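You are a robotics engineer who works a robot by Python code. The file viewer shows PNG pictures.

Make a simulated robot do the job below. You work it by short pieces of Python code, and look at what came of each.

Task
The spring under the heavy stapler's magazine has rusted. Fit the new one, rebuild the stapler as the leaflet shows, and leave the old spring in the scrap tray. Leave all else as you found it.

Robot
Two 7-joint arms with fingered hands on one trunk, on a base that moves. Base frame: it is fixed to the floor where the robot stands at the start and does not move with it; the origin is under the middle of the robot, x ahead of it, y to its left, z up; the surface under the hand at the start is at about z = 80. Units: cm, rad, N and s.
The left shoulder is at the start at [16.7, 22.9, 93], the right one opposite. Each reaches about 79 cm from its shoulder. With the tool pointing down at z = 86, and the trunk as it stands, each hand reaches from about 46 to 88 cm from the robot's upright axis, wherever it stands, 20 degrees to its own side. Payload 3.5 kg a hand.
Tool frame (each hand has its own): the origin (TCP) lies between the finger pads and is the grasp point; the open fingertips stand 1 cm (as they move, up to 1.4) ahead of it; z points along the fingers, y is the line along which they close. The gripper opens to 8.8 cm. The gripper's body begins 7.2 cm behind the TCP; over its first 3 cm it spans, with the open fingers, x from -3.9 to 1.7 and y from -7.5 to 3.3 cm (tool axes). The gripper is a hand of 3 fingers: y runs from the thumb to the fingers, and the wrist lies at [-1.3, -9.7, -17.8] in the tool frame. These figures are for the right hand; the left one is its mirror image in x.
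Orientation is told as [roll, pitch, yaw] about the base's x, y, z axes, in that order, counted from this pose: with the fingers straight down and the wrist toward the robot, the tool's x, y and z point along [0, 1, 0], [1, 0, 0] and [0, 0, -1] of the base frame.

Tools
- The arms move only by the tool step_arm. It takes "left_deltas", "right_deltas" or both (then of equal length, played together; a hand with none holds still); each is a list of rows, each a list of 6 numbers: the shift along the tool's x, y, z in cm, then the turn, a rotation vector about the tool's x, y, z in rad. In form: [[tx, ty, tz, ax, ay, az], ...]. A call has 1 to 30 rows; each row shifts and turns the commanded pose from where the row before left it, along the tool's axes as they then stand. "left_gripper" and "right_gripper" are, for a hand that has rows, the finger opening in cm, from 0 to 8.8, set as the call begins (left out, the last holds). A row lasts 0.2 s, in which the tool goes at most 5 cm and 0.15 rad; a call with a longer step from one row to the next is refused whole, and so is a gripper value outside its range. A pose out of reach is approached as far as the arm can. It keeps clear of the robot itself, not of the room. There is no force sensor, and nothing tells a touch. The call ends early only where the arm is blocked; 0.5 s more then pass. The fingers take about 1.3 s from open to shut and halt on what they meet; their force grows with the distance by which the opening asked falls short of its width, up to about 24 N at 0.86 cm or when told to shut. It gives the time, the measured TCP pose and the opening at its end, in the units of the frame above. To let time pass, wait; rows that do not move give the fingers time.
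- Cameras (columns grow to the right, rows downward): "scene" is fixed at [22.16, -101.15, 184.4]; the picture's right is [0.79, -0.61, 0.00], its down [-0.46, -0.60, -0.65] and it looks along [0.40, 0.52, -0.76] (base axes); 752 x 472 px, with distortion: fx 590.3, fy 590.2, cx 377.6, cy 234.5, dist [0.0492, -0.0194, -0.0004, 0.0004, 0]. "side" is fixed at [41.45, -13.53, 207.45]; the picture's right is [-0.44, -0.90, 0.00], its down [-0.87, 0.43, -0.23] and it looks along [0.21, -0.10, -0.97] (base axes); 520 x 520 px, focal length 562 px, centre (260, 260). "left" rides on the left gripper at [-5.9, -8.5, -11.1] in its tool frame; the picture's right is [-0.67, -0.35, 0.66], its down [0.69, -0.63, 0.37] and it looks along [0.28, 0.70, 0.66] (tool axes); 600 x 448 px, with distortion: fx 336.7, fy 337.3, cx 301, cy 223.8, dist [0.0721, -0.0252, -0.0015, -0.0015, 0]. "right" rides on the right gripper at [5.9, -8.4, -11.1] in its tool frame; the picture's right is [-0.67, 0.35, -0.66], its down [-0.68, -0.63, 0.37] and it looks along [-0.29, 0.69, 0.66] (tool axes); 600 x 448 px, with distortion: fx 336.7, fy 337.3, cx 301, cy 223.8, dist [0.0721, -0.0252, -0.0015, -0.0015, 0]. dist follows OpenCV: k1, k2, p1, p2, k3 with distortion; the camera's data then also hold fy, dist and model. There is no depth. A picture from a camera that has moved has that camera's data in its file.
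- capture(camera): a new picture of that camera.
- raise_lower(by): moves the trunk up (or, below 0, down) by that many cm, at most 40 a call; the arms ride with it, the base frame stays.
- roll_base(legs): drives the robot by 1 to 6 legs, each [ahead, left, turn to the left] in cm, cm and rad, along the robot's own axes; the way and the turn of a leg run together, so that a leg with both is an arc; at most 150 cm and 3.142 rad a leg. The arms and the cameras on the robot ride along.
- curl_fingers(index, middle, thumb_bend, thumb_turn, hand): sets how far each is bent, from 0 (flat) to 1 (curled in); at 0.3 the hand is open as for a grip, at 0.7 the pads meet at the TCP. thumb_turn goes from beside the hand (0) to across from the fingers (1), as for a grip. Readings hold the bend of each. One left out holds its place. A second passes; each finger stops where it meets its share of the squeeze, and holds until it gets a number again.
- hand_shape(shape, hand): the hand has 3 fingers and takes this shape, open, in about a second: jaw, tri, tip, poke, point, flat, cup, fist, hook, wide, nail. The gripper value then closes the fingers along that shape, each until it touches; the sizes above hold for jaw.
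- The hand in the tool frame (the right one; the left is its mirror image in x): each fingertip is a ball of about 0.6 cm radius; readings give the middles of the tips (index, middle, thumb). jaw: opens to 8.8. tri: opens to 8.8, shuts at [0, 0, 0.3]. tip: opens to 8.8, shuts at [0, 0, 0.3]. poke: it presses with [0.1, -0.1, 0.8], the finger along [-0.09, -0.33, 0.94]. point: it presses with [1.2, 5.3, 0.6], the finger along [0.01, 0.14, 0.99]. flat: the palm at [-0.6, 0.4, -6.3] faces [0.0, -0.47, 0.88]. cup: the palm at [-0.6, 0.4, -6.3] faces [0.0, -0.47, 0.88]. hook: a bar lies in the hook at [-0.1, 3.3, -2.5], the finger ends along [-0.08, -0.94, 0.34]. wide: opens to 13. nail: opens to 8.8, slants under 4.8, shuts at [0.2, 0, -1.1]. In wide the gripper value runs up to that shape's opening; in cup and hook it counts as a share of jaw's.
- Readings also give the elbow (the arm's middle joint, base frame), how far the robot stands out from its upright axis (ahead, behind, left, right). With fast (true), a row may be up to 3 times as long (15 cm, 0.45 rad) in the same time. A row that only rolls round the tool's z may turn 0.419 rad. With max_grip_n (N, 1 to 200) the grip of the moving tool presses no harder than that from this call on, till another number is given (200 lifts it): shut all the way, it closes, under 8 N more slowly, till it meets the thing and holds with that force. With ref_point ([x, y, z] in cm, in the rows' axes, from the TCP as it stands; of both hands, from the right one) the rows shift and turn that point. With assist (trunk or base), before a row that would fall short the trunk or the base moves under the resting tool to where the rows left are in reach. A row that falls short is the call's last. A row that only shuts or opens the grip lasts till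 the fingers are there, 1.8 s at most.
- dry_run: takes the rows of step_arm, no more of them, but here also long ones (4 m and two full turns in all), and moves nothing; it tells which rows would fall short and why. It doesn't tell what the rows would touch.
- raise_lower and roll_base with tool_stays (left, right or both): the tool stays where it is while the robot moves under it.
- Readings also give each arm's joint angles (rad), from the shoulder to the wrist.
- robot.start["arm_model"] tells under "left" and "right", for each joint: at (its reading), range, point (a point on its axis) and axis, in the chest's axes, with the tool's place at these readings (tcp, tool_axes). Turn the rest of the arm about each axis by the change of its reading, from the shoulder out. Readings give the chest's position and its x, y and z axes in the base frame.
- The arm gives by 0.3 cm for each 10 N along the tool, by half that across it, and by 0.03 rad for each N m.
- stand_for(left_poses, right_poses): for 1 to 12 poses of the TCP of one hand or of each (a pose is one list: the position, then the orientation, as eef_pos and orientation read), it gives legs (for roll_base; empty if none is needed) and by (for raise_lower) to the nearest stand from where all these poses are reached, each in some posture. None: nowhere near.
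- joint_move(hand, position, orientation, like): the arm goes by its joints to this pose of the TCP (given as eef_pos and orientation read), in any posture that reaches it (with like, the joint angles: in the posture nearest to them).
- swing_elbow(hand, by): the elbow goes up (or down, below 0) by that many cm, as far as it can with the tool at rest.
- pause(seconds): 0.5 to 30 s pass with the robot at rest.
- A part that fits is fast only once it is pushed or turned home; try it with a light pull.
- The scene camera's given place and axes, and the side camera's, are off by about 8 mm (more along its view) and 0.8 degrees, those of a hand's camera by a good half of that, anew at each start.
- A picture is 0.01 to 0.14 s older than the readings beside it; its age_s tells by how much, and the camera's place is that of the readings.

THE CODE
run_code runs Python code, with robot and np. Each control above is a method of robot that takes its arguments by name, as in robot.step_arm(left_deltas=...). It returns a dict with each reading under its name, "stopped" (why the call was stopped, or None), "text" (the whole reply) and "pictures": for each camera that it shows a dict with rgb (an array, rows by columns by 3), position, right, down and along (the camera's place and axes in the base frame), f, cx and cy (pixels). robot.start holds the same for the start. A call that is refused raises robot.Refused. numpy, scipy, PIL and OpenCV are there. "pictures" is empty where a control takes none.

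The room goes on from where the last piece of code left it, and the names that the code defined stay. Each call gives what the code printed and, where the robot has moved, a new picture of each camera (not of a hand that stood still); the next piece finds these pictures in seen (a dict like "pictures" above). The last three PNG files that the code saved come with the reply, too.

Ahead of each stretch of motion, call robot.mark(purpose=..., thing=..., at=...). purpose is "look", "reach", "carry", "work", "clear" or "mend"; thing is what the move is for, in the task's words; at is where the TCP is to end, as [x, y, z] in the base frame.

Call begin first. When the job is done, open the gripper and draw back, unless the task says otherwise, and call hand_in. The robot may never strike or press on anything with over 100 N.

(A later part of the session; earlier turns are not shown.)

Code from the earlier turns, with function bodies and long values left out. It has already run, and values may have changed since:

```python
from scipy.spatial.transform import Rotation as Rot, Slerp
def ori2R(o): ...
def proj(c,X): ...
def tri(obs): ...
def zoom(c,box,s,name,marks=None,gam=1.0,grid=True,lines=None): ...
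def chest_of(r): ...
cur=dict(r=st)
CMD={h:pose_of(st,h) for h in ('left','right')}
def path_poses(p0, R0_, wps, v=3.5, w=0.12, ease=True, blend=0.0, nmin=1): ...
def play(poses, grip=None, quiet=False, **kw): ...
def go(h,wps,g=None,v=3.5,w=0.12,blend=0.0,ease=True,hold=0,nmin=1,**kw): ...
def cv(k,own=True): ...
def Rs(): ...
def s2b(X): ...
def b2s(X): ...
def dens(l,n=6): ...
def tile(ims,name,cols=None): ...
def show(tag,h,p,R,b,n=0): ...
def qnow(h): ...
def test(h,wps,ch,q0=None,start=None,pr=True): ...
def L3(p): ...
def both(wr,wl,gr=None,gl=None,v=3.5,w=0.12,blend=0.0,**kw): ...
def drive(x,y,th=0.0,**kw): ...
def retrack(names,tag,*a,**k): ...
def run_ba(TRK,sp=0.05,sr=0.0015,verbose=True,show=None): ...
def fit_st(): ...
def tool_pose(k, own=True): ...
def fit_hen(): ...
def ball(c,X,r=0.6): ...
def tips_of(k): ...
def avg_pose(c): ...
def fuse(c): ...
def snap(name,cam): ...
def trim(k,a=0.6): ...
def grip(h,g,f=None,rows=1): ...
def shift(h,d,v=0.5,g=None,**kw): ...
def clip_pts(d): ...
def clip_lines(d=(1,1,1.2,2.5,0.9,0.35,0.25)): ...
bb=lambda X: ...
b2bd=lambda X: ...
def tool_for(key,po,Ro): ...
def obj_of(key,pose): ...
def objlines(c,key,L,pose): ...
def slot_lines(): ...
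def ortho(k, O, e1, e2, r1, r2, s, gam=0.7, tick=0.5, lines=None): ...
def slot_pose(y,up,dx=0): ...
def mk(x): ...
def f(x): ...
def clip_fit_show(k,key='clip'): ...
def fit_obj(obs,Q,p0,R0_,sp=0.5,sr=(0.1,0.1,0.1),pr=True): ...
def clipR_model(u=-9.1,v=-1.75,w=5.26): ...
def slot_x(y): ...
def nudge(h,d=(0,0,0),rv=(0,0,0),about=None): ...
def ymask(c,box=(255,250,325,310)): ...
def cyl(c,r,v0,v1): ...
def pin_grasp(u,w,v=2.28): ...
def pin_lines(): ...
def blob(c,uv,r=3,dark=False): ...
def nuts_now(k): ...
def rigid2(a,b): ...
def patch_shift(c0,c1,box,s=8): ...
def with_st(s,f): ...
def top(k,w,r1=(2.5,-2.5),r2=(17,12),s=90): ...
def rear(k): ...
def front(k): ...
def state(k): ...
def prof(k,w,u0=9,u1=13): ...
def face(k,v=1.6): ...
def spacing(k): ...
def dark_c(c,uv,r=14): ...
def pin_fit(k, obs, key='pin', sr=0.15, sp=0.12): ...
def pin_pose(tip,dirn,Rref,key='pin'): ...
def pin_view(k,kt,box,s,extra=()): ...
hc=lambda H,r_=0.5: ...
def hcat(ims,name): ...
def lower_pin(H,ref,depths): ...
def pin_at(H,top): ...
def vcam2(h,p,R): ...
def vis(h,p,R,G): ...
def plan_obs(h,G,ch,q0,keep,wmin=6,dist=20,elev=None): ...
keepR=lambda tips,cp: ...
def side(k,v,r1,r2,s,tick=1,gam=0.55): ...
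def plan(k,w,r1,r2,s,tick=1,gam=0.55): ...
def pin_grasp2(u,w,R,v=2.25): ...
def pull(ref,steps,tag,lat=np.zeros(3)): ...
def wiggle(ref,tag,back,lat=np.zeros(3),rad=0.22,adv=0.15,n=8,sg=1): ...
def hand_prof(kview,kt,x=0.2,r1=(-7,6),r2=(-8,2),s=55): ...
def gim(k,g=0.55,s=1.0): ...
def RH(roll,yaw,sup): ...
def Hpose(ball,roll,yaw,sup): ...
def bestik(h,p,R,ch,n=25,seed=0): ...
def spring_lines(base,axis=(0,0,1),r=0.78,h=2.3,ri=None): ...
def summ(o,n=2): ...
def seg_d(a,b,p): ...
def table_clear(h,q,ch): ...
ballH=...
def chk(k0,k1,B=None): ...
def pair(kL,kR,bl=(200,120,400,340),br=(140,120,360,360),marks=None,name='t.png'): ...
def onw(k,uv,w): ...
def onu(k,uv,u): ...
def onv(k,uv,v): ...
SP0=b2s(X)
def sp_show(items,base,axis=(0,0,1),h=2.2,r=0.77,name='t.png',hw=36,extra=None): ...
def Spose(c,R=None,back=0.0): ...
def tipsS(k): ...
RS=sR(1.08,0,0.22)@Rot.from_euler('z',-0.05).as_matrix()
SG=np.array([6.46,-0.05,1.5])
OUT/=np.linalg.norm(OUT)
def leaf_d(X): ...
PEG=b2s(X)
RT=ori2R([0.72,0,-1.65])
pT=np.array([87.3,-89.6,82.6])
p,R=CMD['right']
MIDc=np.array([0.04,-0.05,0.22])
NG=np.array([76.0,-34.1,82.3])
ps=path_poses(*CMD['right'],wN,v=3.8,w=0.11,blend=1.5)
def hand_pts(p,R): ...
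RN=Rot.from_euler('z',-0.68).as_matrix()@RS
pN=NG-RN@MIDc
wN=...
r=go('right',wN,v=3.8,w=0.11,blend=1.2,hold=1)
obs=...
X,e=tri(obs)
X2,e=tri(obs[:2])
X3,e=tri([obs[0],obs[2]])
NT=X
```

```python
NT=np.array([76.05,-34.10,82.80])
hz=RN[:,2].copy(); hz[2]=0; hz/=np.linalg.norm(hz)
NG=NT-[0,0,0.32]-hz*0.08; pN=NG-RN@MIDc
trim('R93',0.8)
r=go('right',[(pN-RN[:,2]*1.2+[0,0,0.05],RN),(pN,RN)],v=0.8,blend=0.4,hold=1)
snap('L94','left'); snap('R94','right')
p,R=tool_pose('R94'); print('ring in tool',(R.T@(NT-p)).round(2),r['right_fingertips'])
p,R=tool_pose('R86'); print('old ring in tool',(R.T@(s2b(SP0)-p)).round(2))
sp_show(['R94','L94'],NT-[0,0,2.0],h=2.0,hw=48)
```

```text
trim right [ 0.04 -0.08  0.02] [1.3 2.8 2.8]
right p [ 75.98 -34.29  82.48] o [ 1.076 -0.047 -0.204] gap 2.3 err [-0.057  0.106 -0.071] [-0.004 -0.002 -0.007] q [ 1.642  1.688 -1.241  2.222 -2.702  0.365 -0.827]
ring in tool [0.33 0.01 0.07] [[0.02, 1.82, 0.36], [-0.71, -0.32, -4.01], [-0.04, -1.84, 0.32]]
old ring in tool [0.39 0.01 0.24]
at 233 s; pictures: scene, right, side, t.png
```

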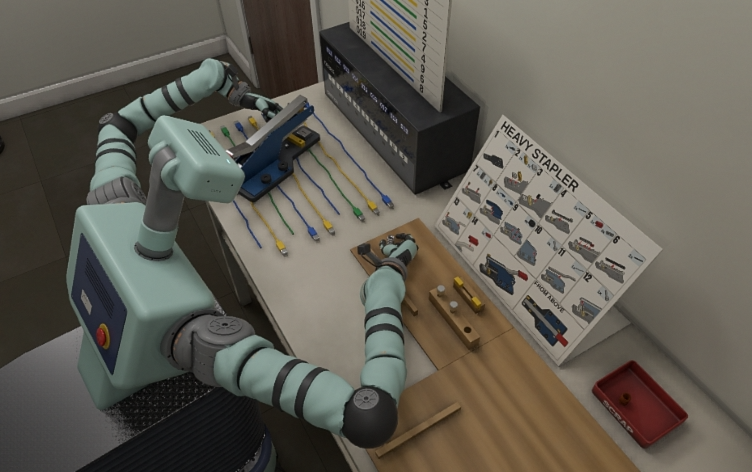

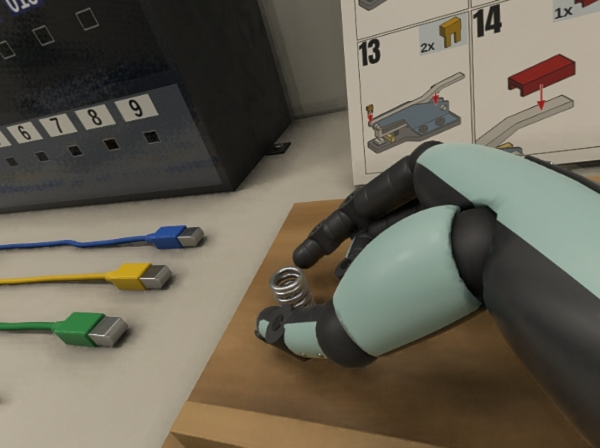

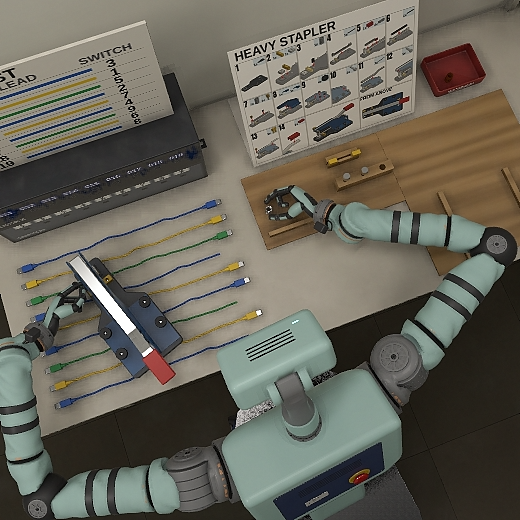

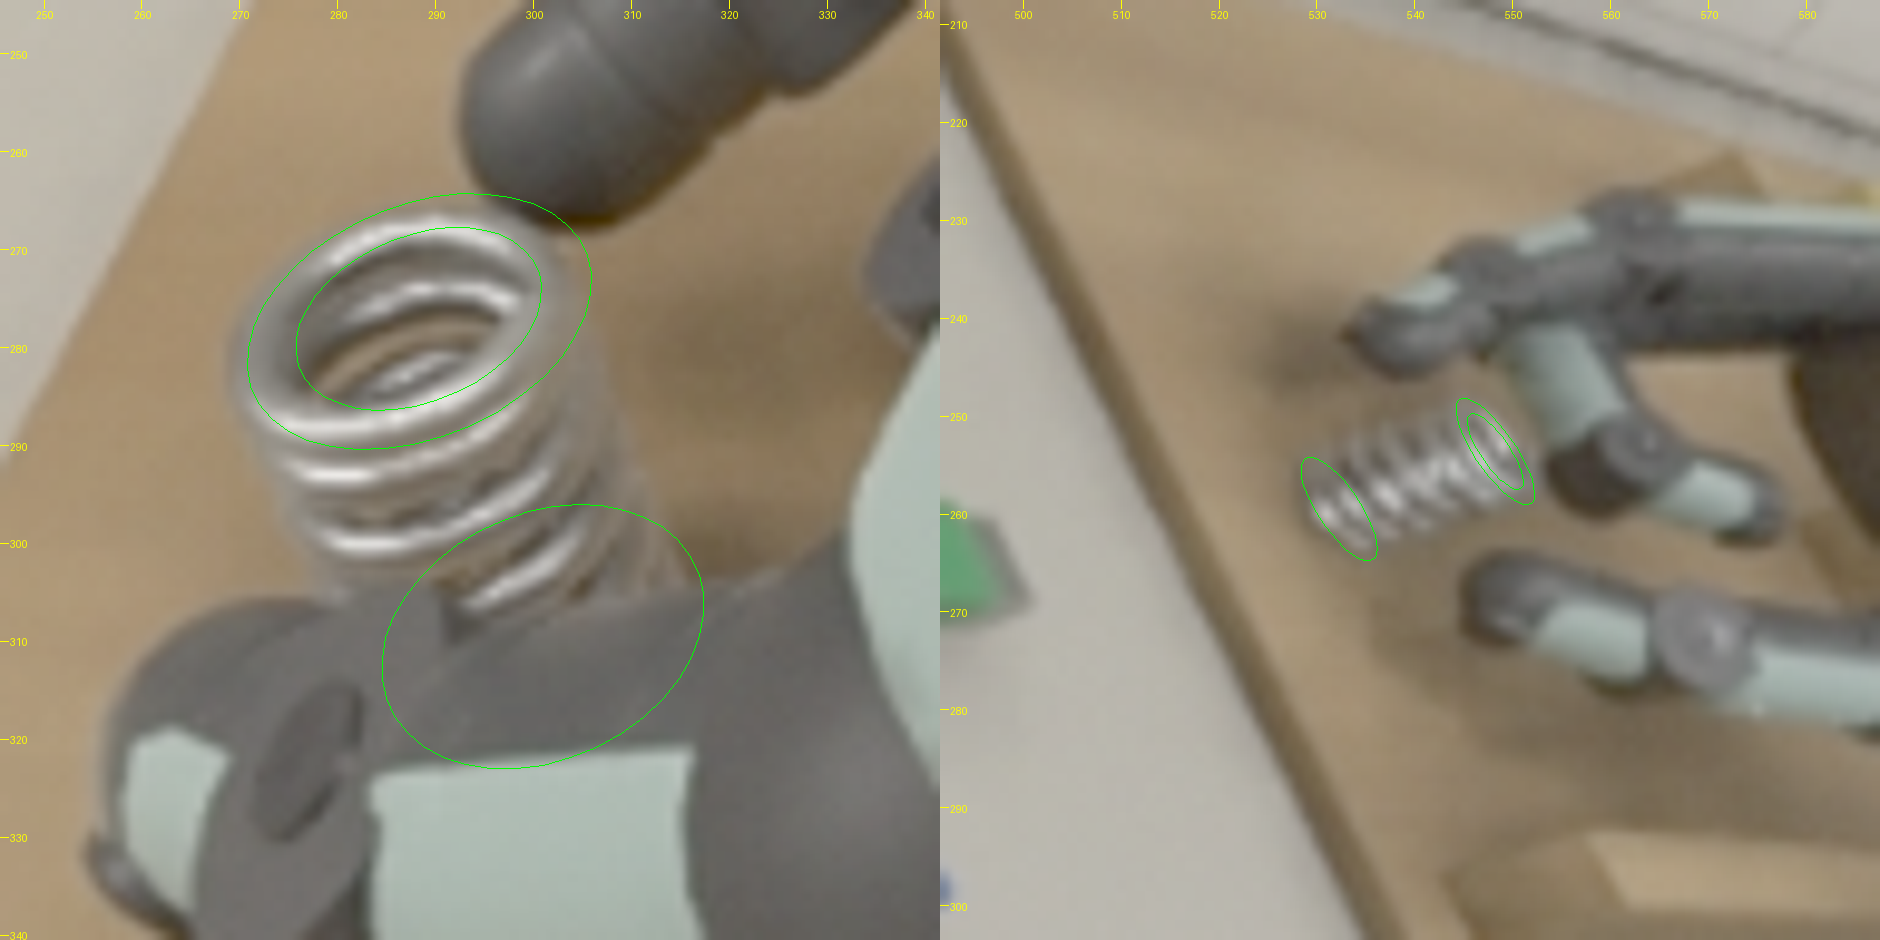

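```python
p,R=CMD['right']
r=play({'right':[(p+hz*0.1,R)]*4},{'right':0.0},max_grip_n=7)
snap('L95','left'); snap('R95','right'); print(r['right_fingertips'])
robot.mark(purpose='carry',thing='the new spring',at=L3(Spose(SG)[0]))
if 0.8<r['right_finger_gap']<1.5:
    r=shift('right',[0,0,1.5],v=0.6,max_grip_n=9)
snap('L96','left'); snap('R96','right'); print(r['right_fingertips'])
tile([zoom(cv(k),(515,220,590,290),8,None,gam=0.5) for k in('L95','L96')]+[zoom(cv(k),(245,240,335,325),6.6,None,gam=0.5) for k in('R95','R96')],'t.png',2)
```

```text
right p [ 75.99 -34.25  82.54] o [ 1.076 -0.047 -0.204] gap 0.89 err [-0.069  0.048 -0.011] [-0.004 -0.002 -0.007] q [ 1.642  1.695 -1.211  2.231 -2.658  0.379 -0.869]
[[0.14, 0.97, 0.46], [-0.69, -0.3, -4.3], [-0.02, -1.25, 0.16]]
right p [ 76.09 -34.2   83.86] o [ 1.076 -0.047 -0.204] gap 0.82 err [ 0.031  0.098 -0.191] [-0.004 -0.002 -0.007] q [ 1.705  1.71  -1.236  2.232 -2.559  0.386 -0.939]
[[0.07, 1.12, 0.4], [-0.75, -0.32, -4.87], [-0.02, -1.25, 0.16]]
at 235 s; pictures: scene, right, left, side, t.png
```

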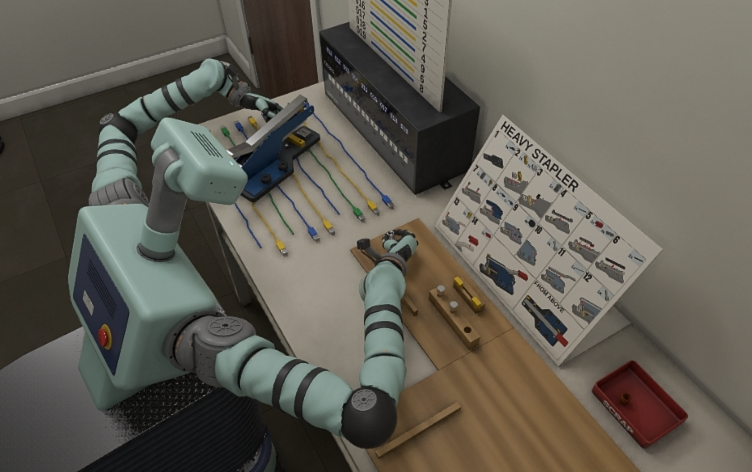

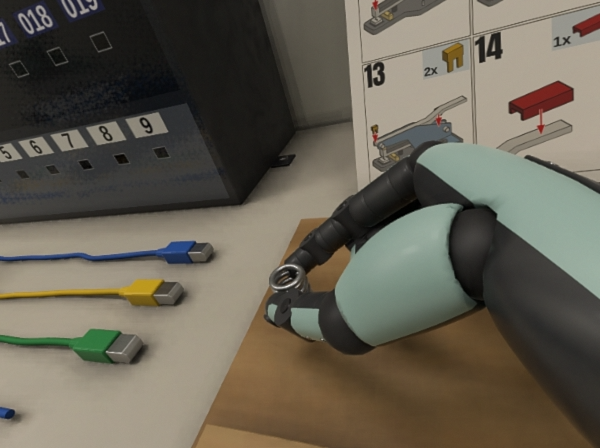

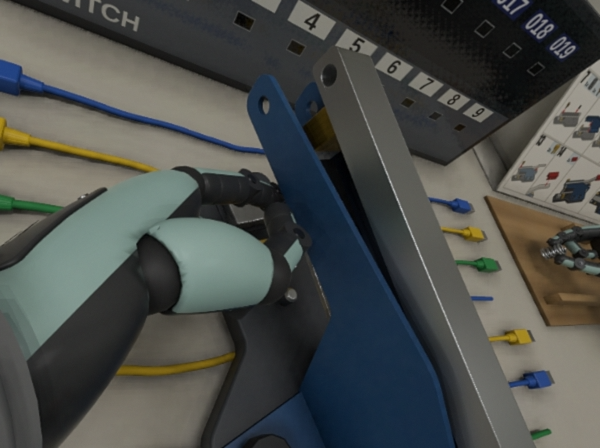

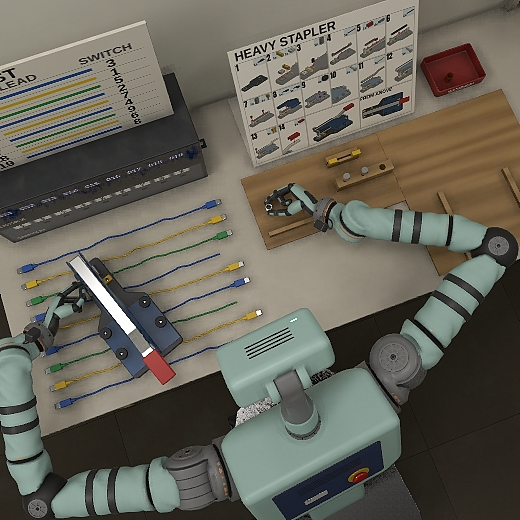

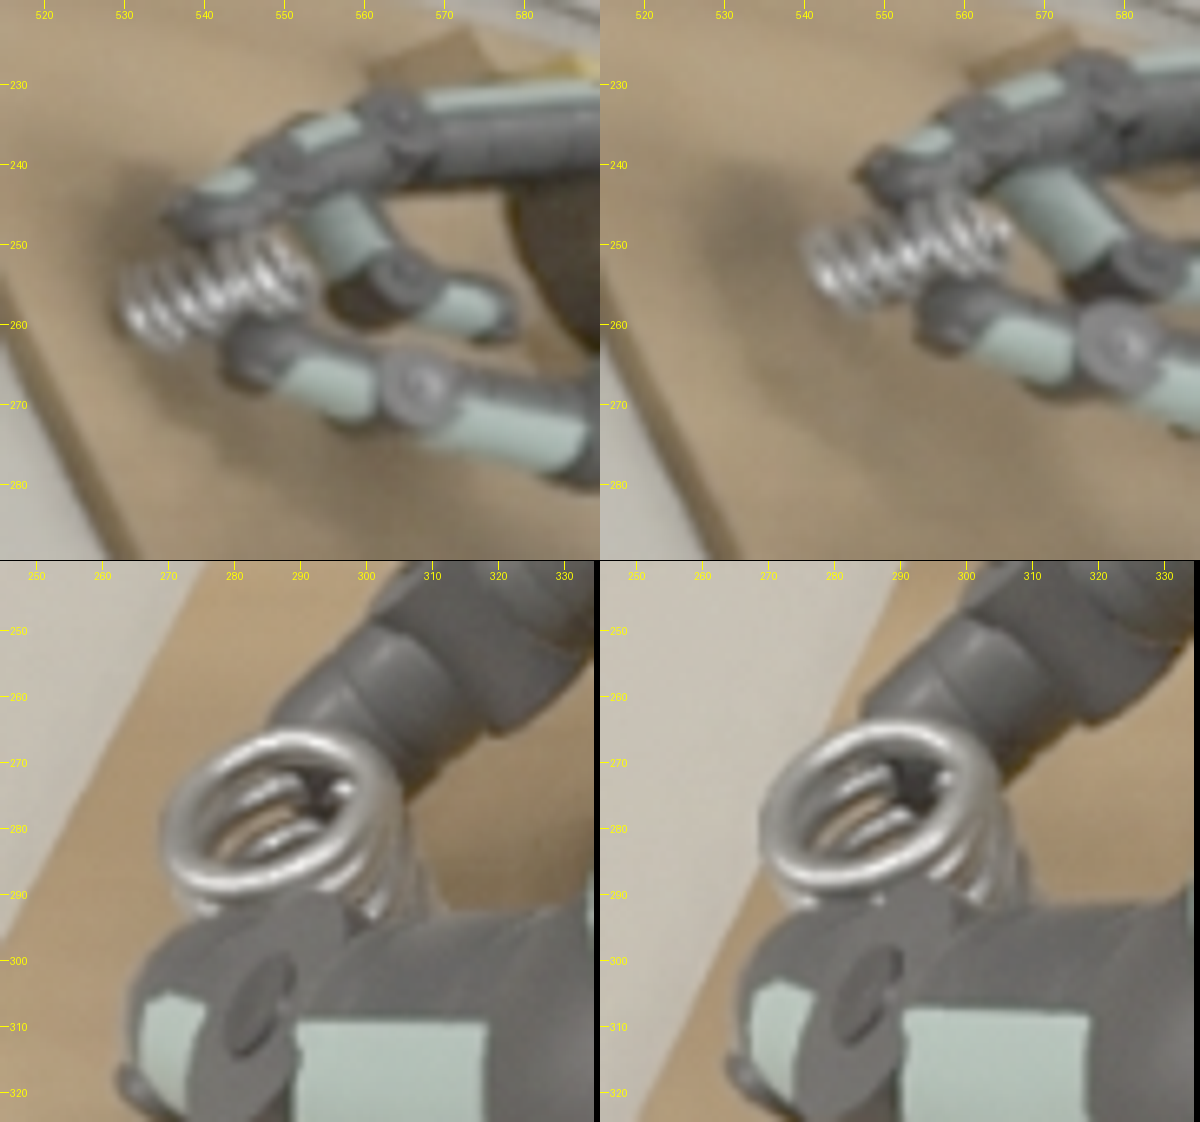

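```python
X,e=tri([(cv('R96'),np.array((286.8,277.0))),(cv('L96'),np.array((561.3,248.7)))]); print(X.round(2),e)
p,R=tool_pose('R96'); RINGt=R.T@(X-p); AXt=R.T@np.array([0,0,1.]); print(RINGt.round(2),AXt.round(3))
def sil(c,base,axis,r=0.77,h=2.0):
    d=np.array(base)-c['position']; n=np.cross(axis,d); n/=np.linalg.norm(n)
    return [np.array([base+s*r*n,base+s*r*n+np.array(axis)*h]) for s in(1,-1)]
def sp_show2(items,top,axis,hw=30,name='t.png',extra=None,h=1.98):
    ims=[]; axis=np.array(axis,float)/np.linalg.norm(axis); base=top-axis*h
    for k in items:
        c=cv(k); uv=proj(c,base+axis*h/2)[0]; u,v=int(uv[0]),int(uv[1])
        w=int(hw*20/np.linalg.norm(base-c['position']))+4
        L=spring_lines(base,axis,0.77,h,0.53)+sil(c,base,axis,0.77,h)+(extra or [])
        ims.append(zoom(c,(u-w,v-w,u+w,v+w),min(470,970/len(items))/w,None,gam=0.5,lines=[proj(c,l) for l in L]))
    hcat(ims,name)
sp_show2(['R96','L96'],X,[0,0,1])
```

```text
[ 75.98 -33.99  84.31] [[0.0, -0.2], [-0.1, 0.5]]
[ 0.44 -0.13 -0.03] [ 0.879  0.048 -0.475]
at 235 s; pictures: t.png
```

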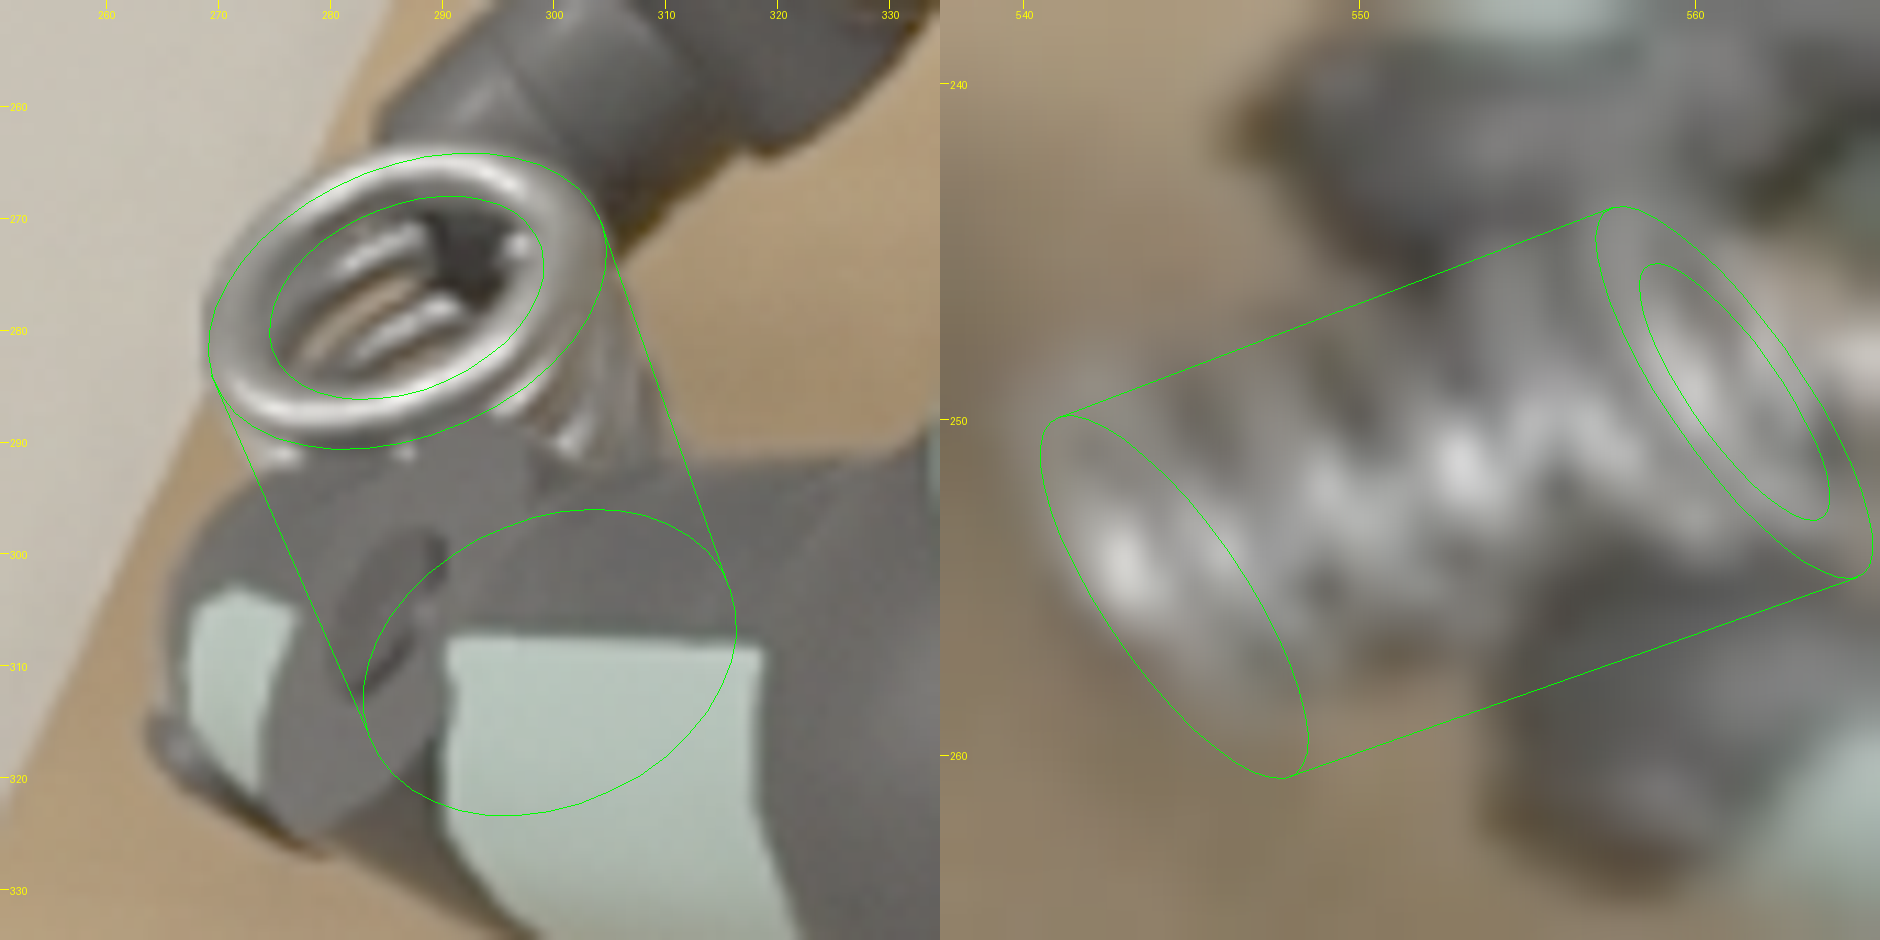

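```python
RINGt=np.array([0.40,-0.08,0.04])
def Npose(ring,out=0.0,R=None):
    R=RS if R is None else R
    return s2b(ring)+OUT*out-R@RINGt,R
RG=np.array([6.48,-0.07,3.08])
p,R=CMD['right']
wC=[(p+[0,1,3.5],R),(Npose(RG+[0,0,2.5],10)[0],Slerp([0,1],Rot.from_matrix([R,RS]))(0.85).as_matrix()),Npose(RG+[0,0,0.4],5.5),Npose(RG,3.2)]
q=test('right',wC+[Npose(RG)],chest_of(cur['r']))
r=go('right',wC,v=3.0,w=0.09,blend=1.2,hold=2)
snap('L97','left'); snap('R97','right')
def ringS(k):
    p,R=tool_pose(k); return b2s(p+R@RINGt)
print(ringS('R97').round(2),r['right_fingertips'],r['right_elbow'],ballH('L97'),r['left_fingertips'])
c=cv('R97'); p,R=tool_pose('R97')
hcat([zoom(cv('L97'),(255,255,335,325),12,None,gam=0.5,marks=proj(cv('L97'),s2b(PEG))),zoom(c,(190,235,345,360),7,None,gam=0.5,marks=proj(c,s2b(PEG)),lines=[proj(c,l) for l in spring_lines(p+R@RINGt-[0,0,1.98],h=1.98,r=0.77,ri=0.53)])],'t.png')
```

```text
right [ 76.1 -33.3  87.6] q [ 1.86  1.7  -1.29  2.21 -2.33  0.43 -1.12] el [ 44. -69.  97.] miss 0.00
   right [78.6 -1.9 87.3] q [ 2.12  0.72 -1.41  1.44 -1.36  0.36 -2.17] el [ 62. -46.  95.] miss 0.00
   right [76.6  2.1 85.2] q [ 2.05  0.58 -1.33  1.34 -1.3   0.43 -2.38] el [ 62. -43.  92.] miss 0.00
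   right [75.6  4.2 84.8] q [ 2.09  0.53 -1.37  1.33 -1.33  0.38 -2.29] el [ 62. -41.  93.] miss 0.00
   right [74.2  7.  84.8] q [ 2.14  0.47 -1.44  1.3  -1.37  0.32 -2.16] el [ 62. -39.  94.] miss 0.00
right p [75.55  4.19 84.74] o [ 1.075 -0.049  0.481] gap 0.83 err [-0.033  0.01  -0.084] [-0.002 -0.006 -0.002] q [ 2.075  0.536 -1.361  1.349 -1.412  0.379 -2.224]
[ 7.23 -3.16  3.02] [[0.07, 1.12, 0.4], [-0.74, -0.17, -4.94], [0.12, -1.03, 0.21]] [62.22, -41.14, 92.71] [10.665  0.445  4.263] [[-1.11, 5.23, 0.01], [0.83, -0.6, -4.77], [-1.5, 2.63, -2.17]]
at 240 s; pictures: scene, right, side, t.png
```

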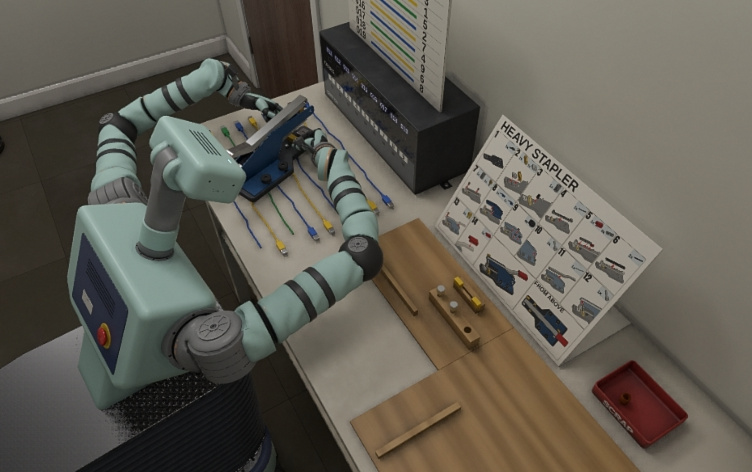

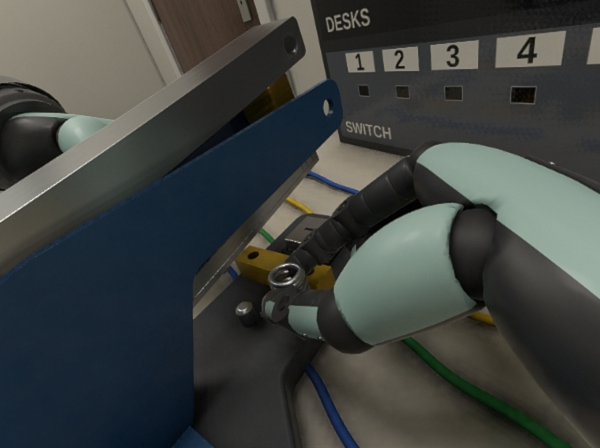

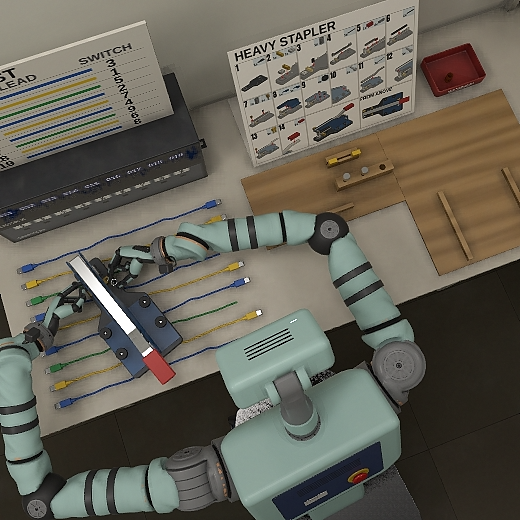

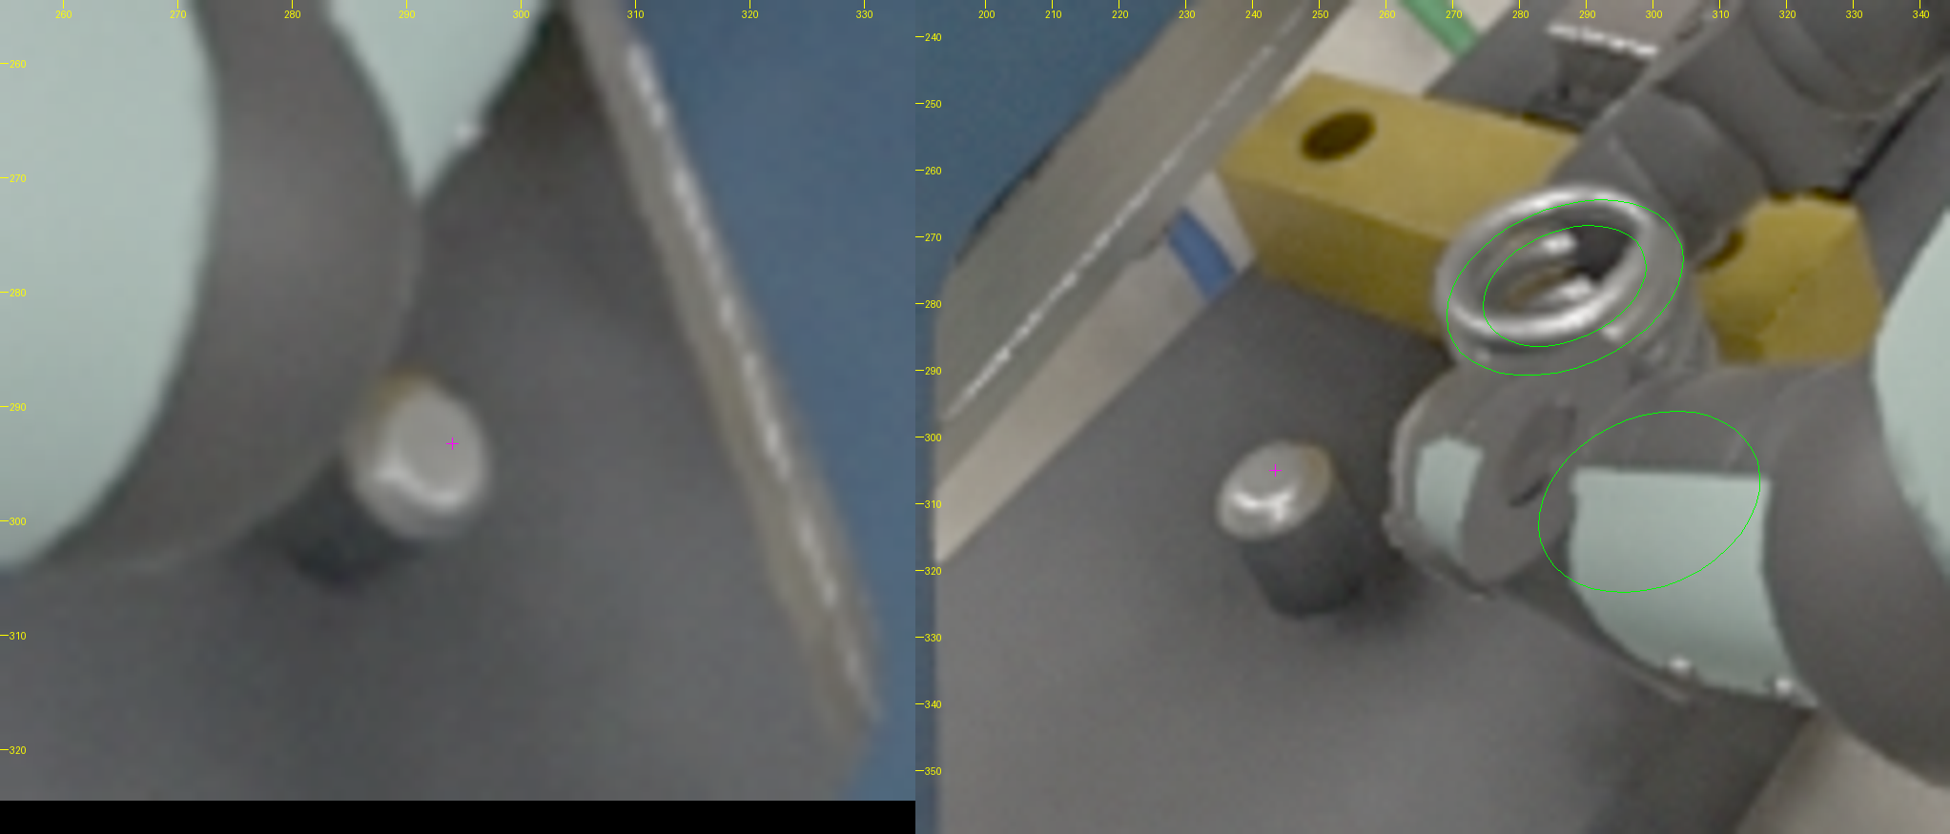

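```python
RINGt=np.array([0.49,0.0,0.06])
trim('R97',0.8)
r=go('right',[Npose(RG+[0,0,0.03],0.9)],v=0.6,hold=2)
snap('L98','left'); snap('R98','right')
print(ringS('R98').round(2),r['right_fingertips'],r['right_elbow'],ballH('L98'),r['left_fingertips'])
p,R=tool_pose('R98'); pegl=spring_lines(s2b(PEG-[0,0,1.0]),r=0.38,h=1.0)
sp_show2(['L98','R98'],p+R@RINGt,[0,0,1],hw=34,extra=pegl)
```

```text
trim right [ 0.05  0.04 -0.06] [-2.  -5.  -2.8]
right p [74.51  6.02 84.74] o [ 1.075 -0.045  0.48 ] gap 0.83 err [-0.013 -0.133 -0.041] [-0.004 -0.003 -0.003] q [ 2.114  0.494 -1.401  1.337 -1.454  0.344 -2.121]
[ 6.65 -1.08  3.06] [[0.07, 1.12, 0.4], [-0.74, -0.17, -4.94], [0.12, -1.03, 0.21]] [62.12, -39.9, 93.73] [10.598  0.43   4.358] [[-1.19, 5.14, 0.02], [0.83, -0.6, -4.77], [-1.5, 2.63, -2.17]]
at 242 s; pictures: scene, right, side, t.png
```

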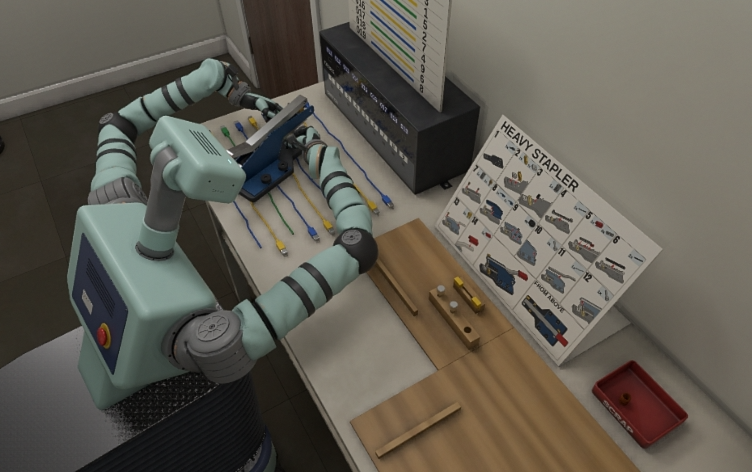

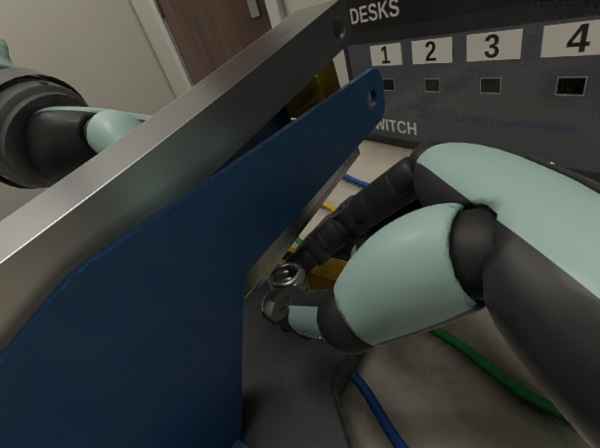

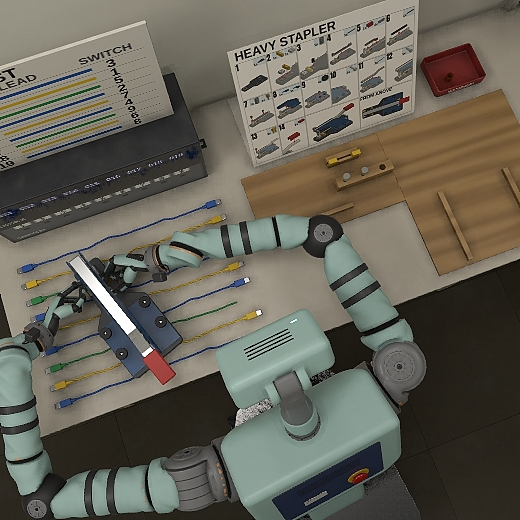

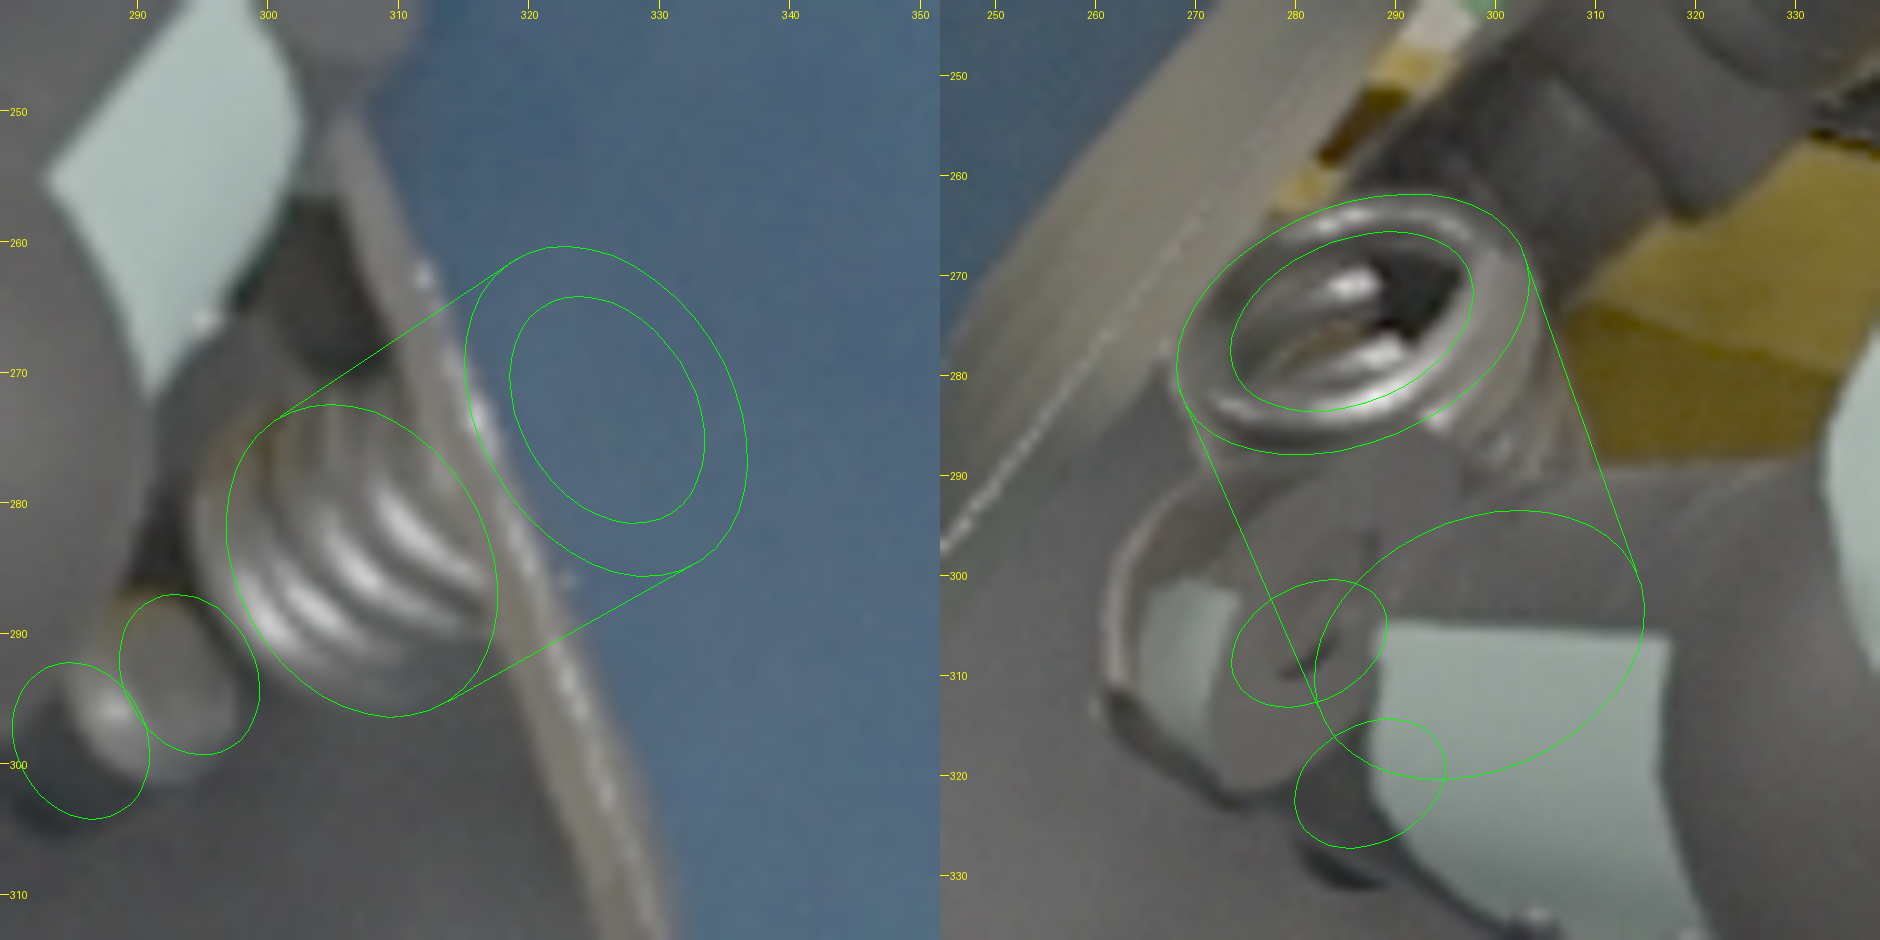

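```python
p,R=CMD['right']
d=Rs()@np.array([6.41-6.65,-0.11+1.08,0.03])
r=go('right',[(p+d,R)],v=0.35,hold=2)
snap('L99','left'); snap('R99','right')
print(ringS('R99').round(2),r['right_fingertips'],ballH('L99'),r['left_fingertips'])
p,R=tool_pose('R99')
sp_show2(['L99','R99'],p+R@RINGt,[0,0,1],hw=34,extra=pegl)
hcat([zoom(cv(k),(265,260,335,320),9,None,gam=0.5) for k in ('L97','L99','L88')],'t2.png')
```

```text
right p [74.04  7.03 84.81] o [ 1.077 -0.042  0.48 ] gap 0.83 err [-0.02  -0.008 -0.001] [-0.003  0.001 -0.003] q [ 2.131  0.473 -1.421  1.326 -1.475  0.326 -2.07 ]
[ 6.44 -0.01  3.12] [[0.07, 1.12, 0.4], [-0.74, -0.17, -4.94], [0.12, -1.03, 0.21]] [10.559  0.409  4.256] [[-1.12, 5.25, 0.06], [0.83, -0.6, -4.77], [-1.5, 2.63, -2.17]]
at 243 s; pictures: scene, right, side, t.png, t2.png
```

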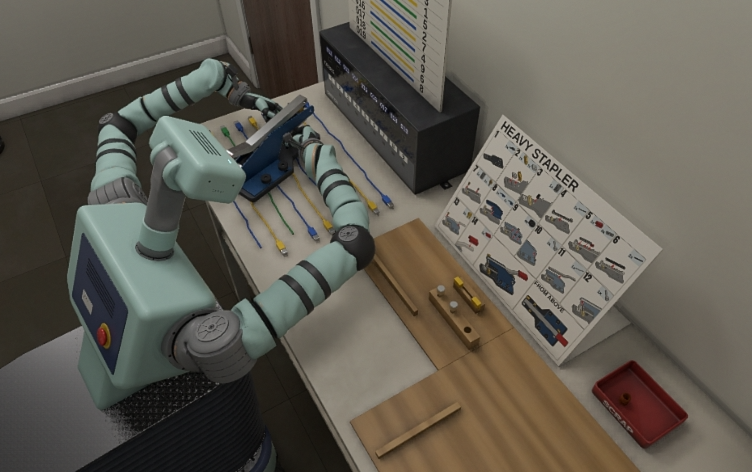

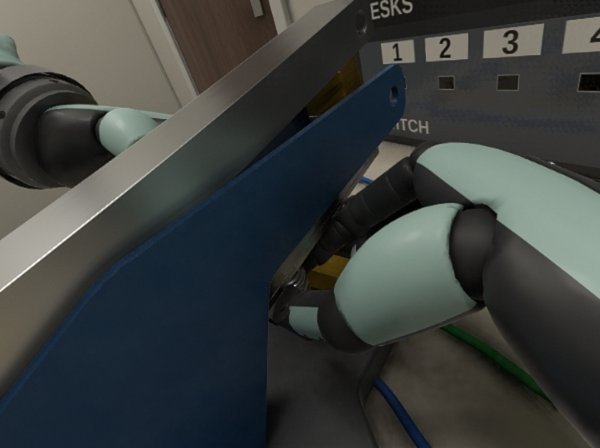

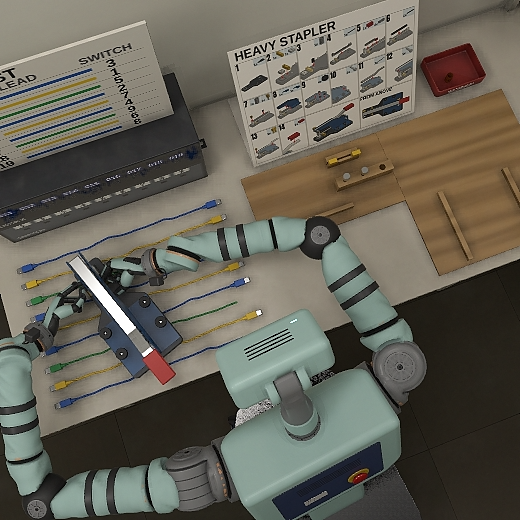

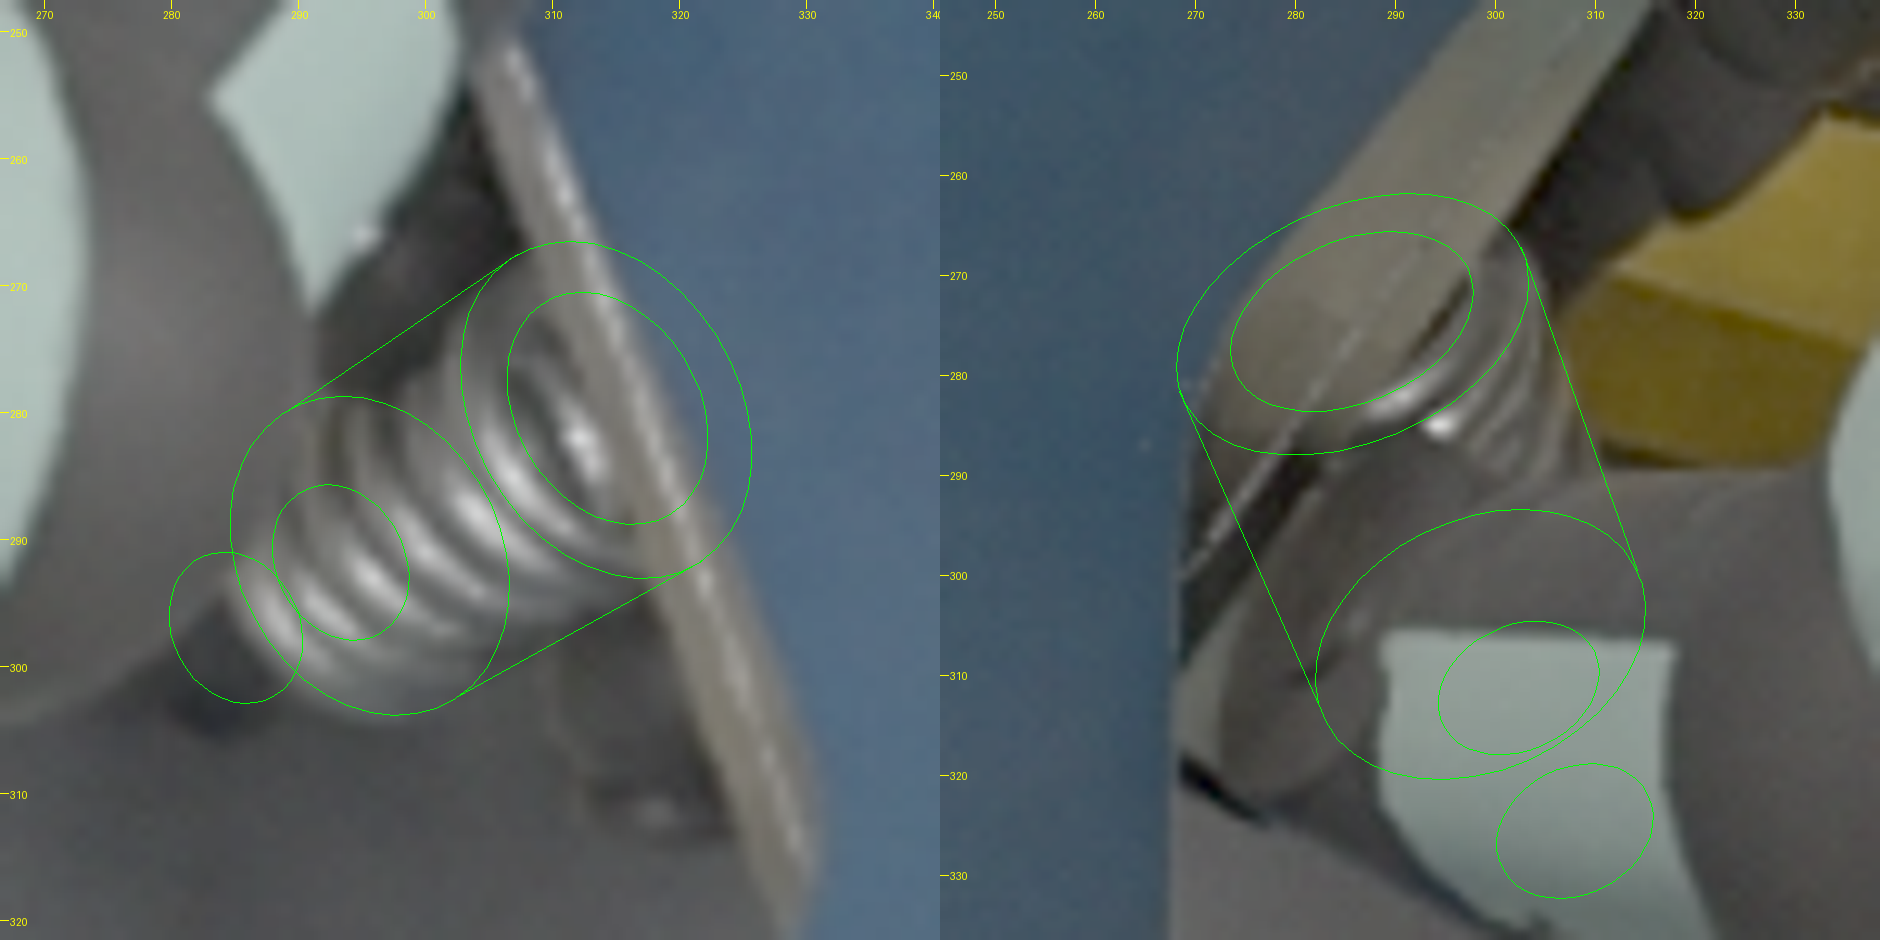

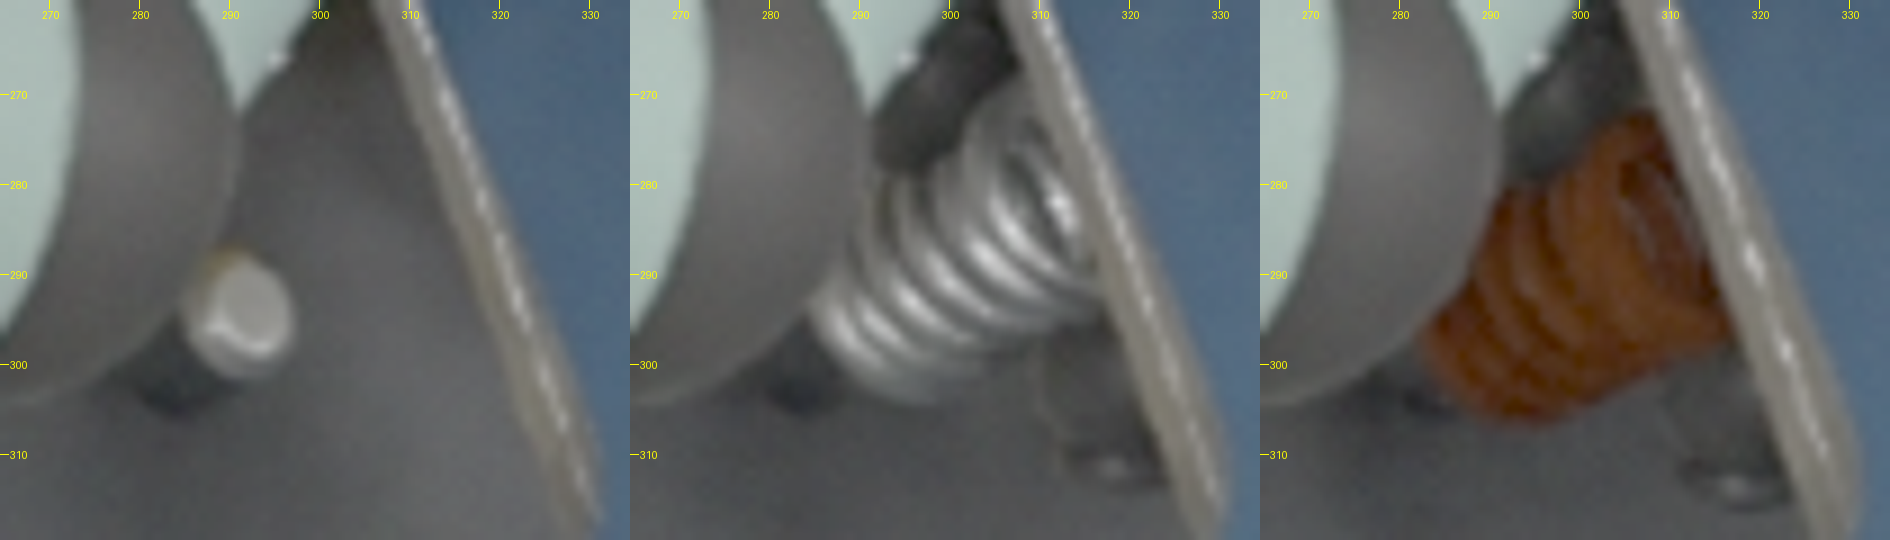

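```python
p,R=CMD['right']
d=Rs()@np.array([0.0,-0.08,0])
r=go('right',[(p+d+[0,0,-0.15],R),(p+d+[0,0,-0.7],R)],v=0.22,hold=1)
snap('L100','left'); snap('R100','right')
print(ringS('R100').round(2),r['right_fingertips'],ballH('L100'),r['left_fingertips'])
p,R=tool_pose('R100')
sp_show2(['L100','R100'],p+R@RINGt,[0,0,1],hw=34,extra=pegl)
```

```text
right p [74.08  6.89 84.25] o [ 1.075 -0.041  0.481] gap 0.76 err [ 0.001 -0.07   0.139] [-0.005  0.001 -0.002] q [ 2.119  0.473 -1.422  1.33  -1.477  0.319 -2.075]
[ 6.41 -0.14  2.49] [[0.22, 1.02, 0.37], [-0.74, -0.17, -5.0], [0.1, -1.17, 0.16]] [10.661  0.397  4.24 ] [[-1.14, 5.33, 0.02], [0.83, -0.6, -4.77], [-1.5, 2.63, -2.17]]
at 245 s; pictures: scene, right, side, t.png
```

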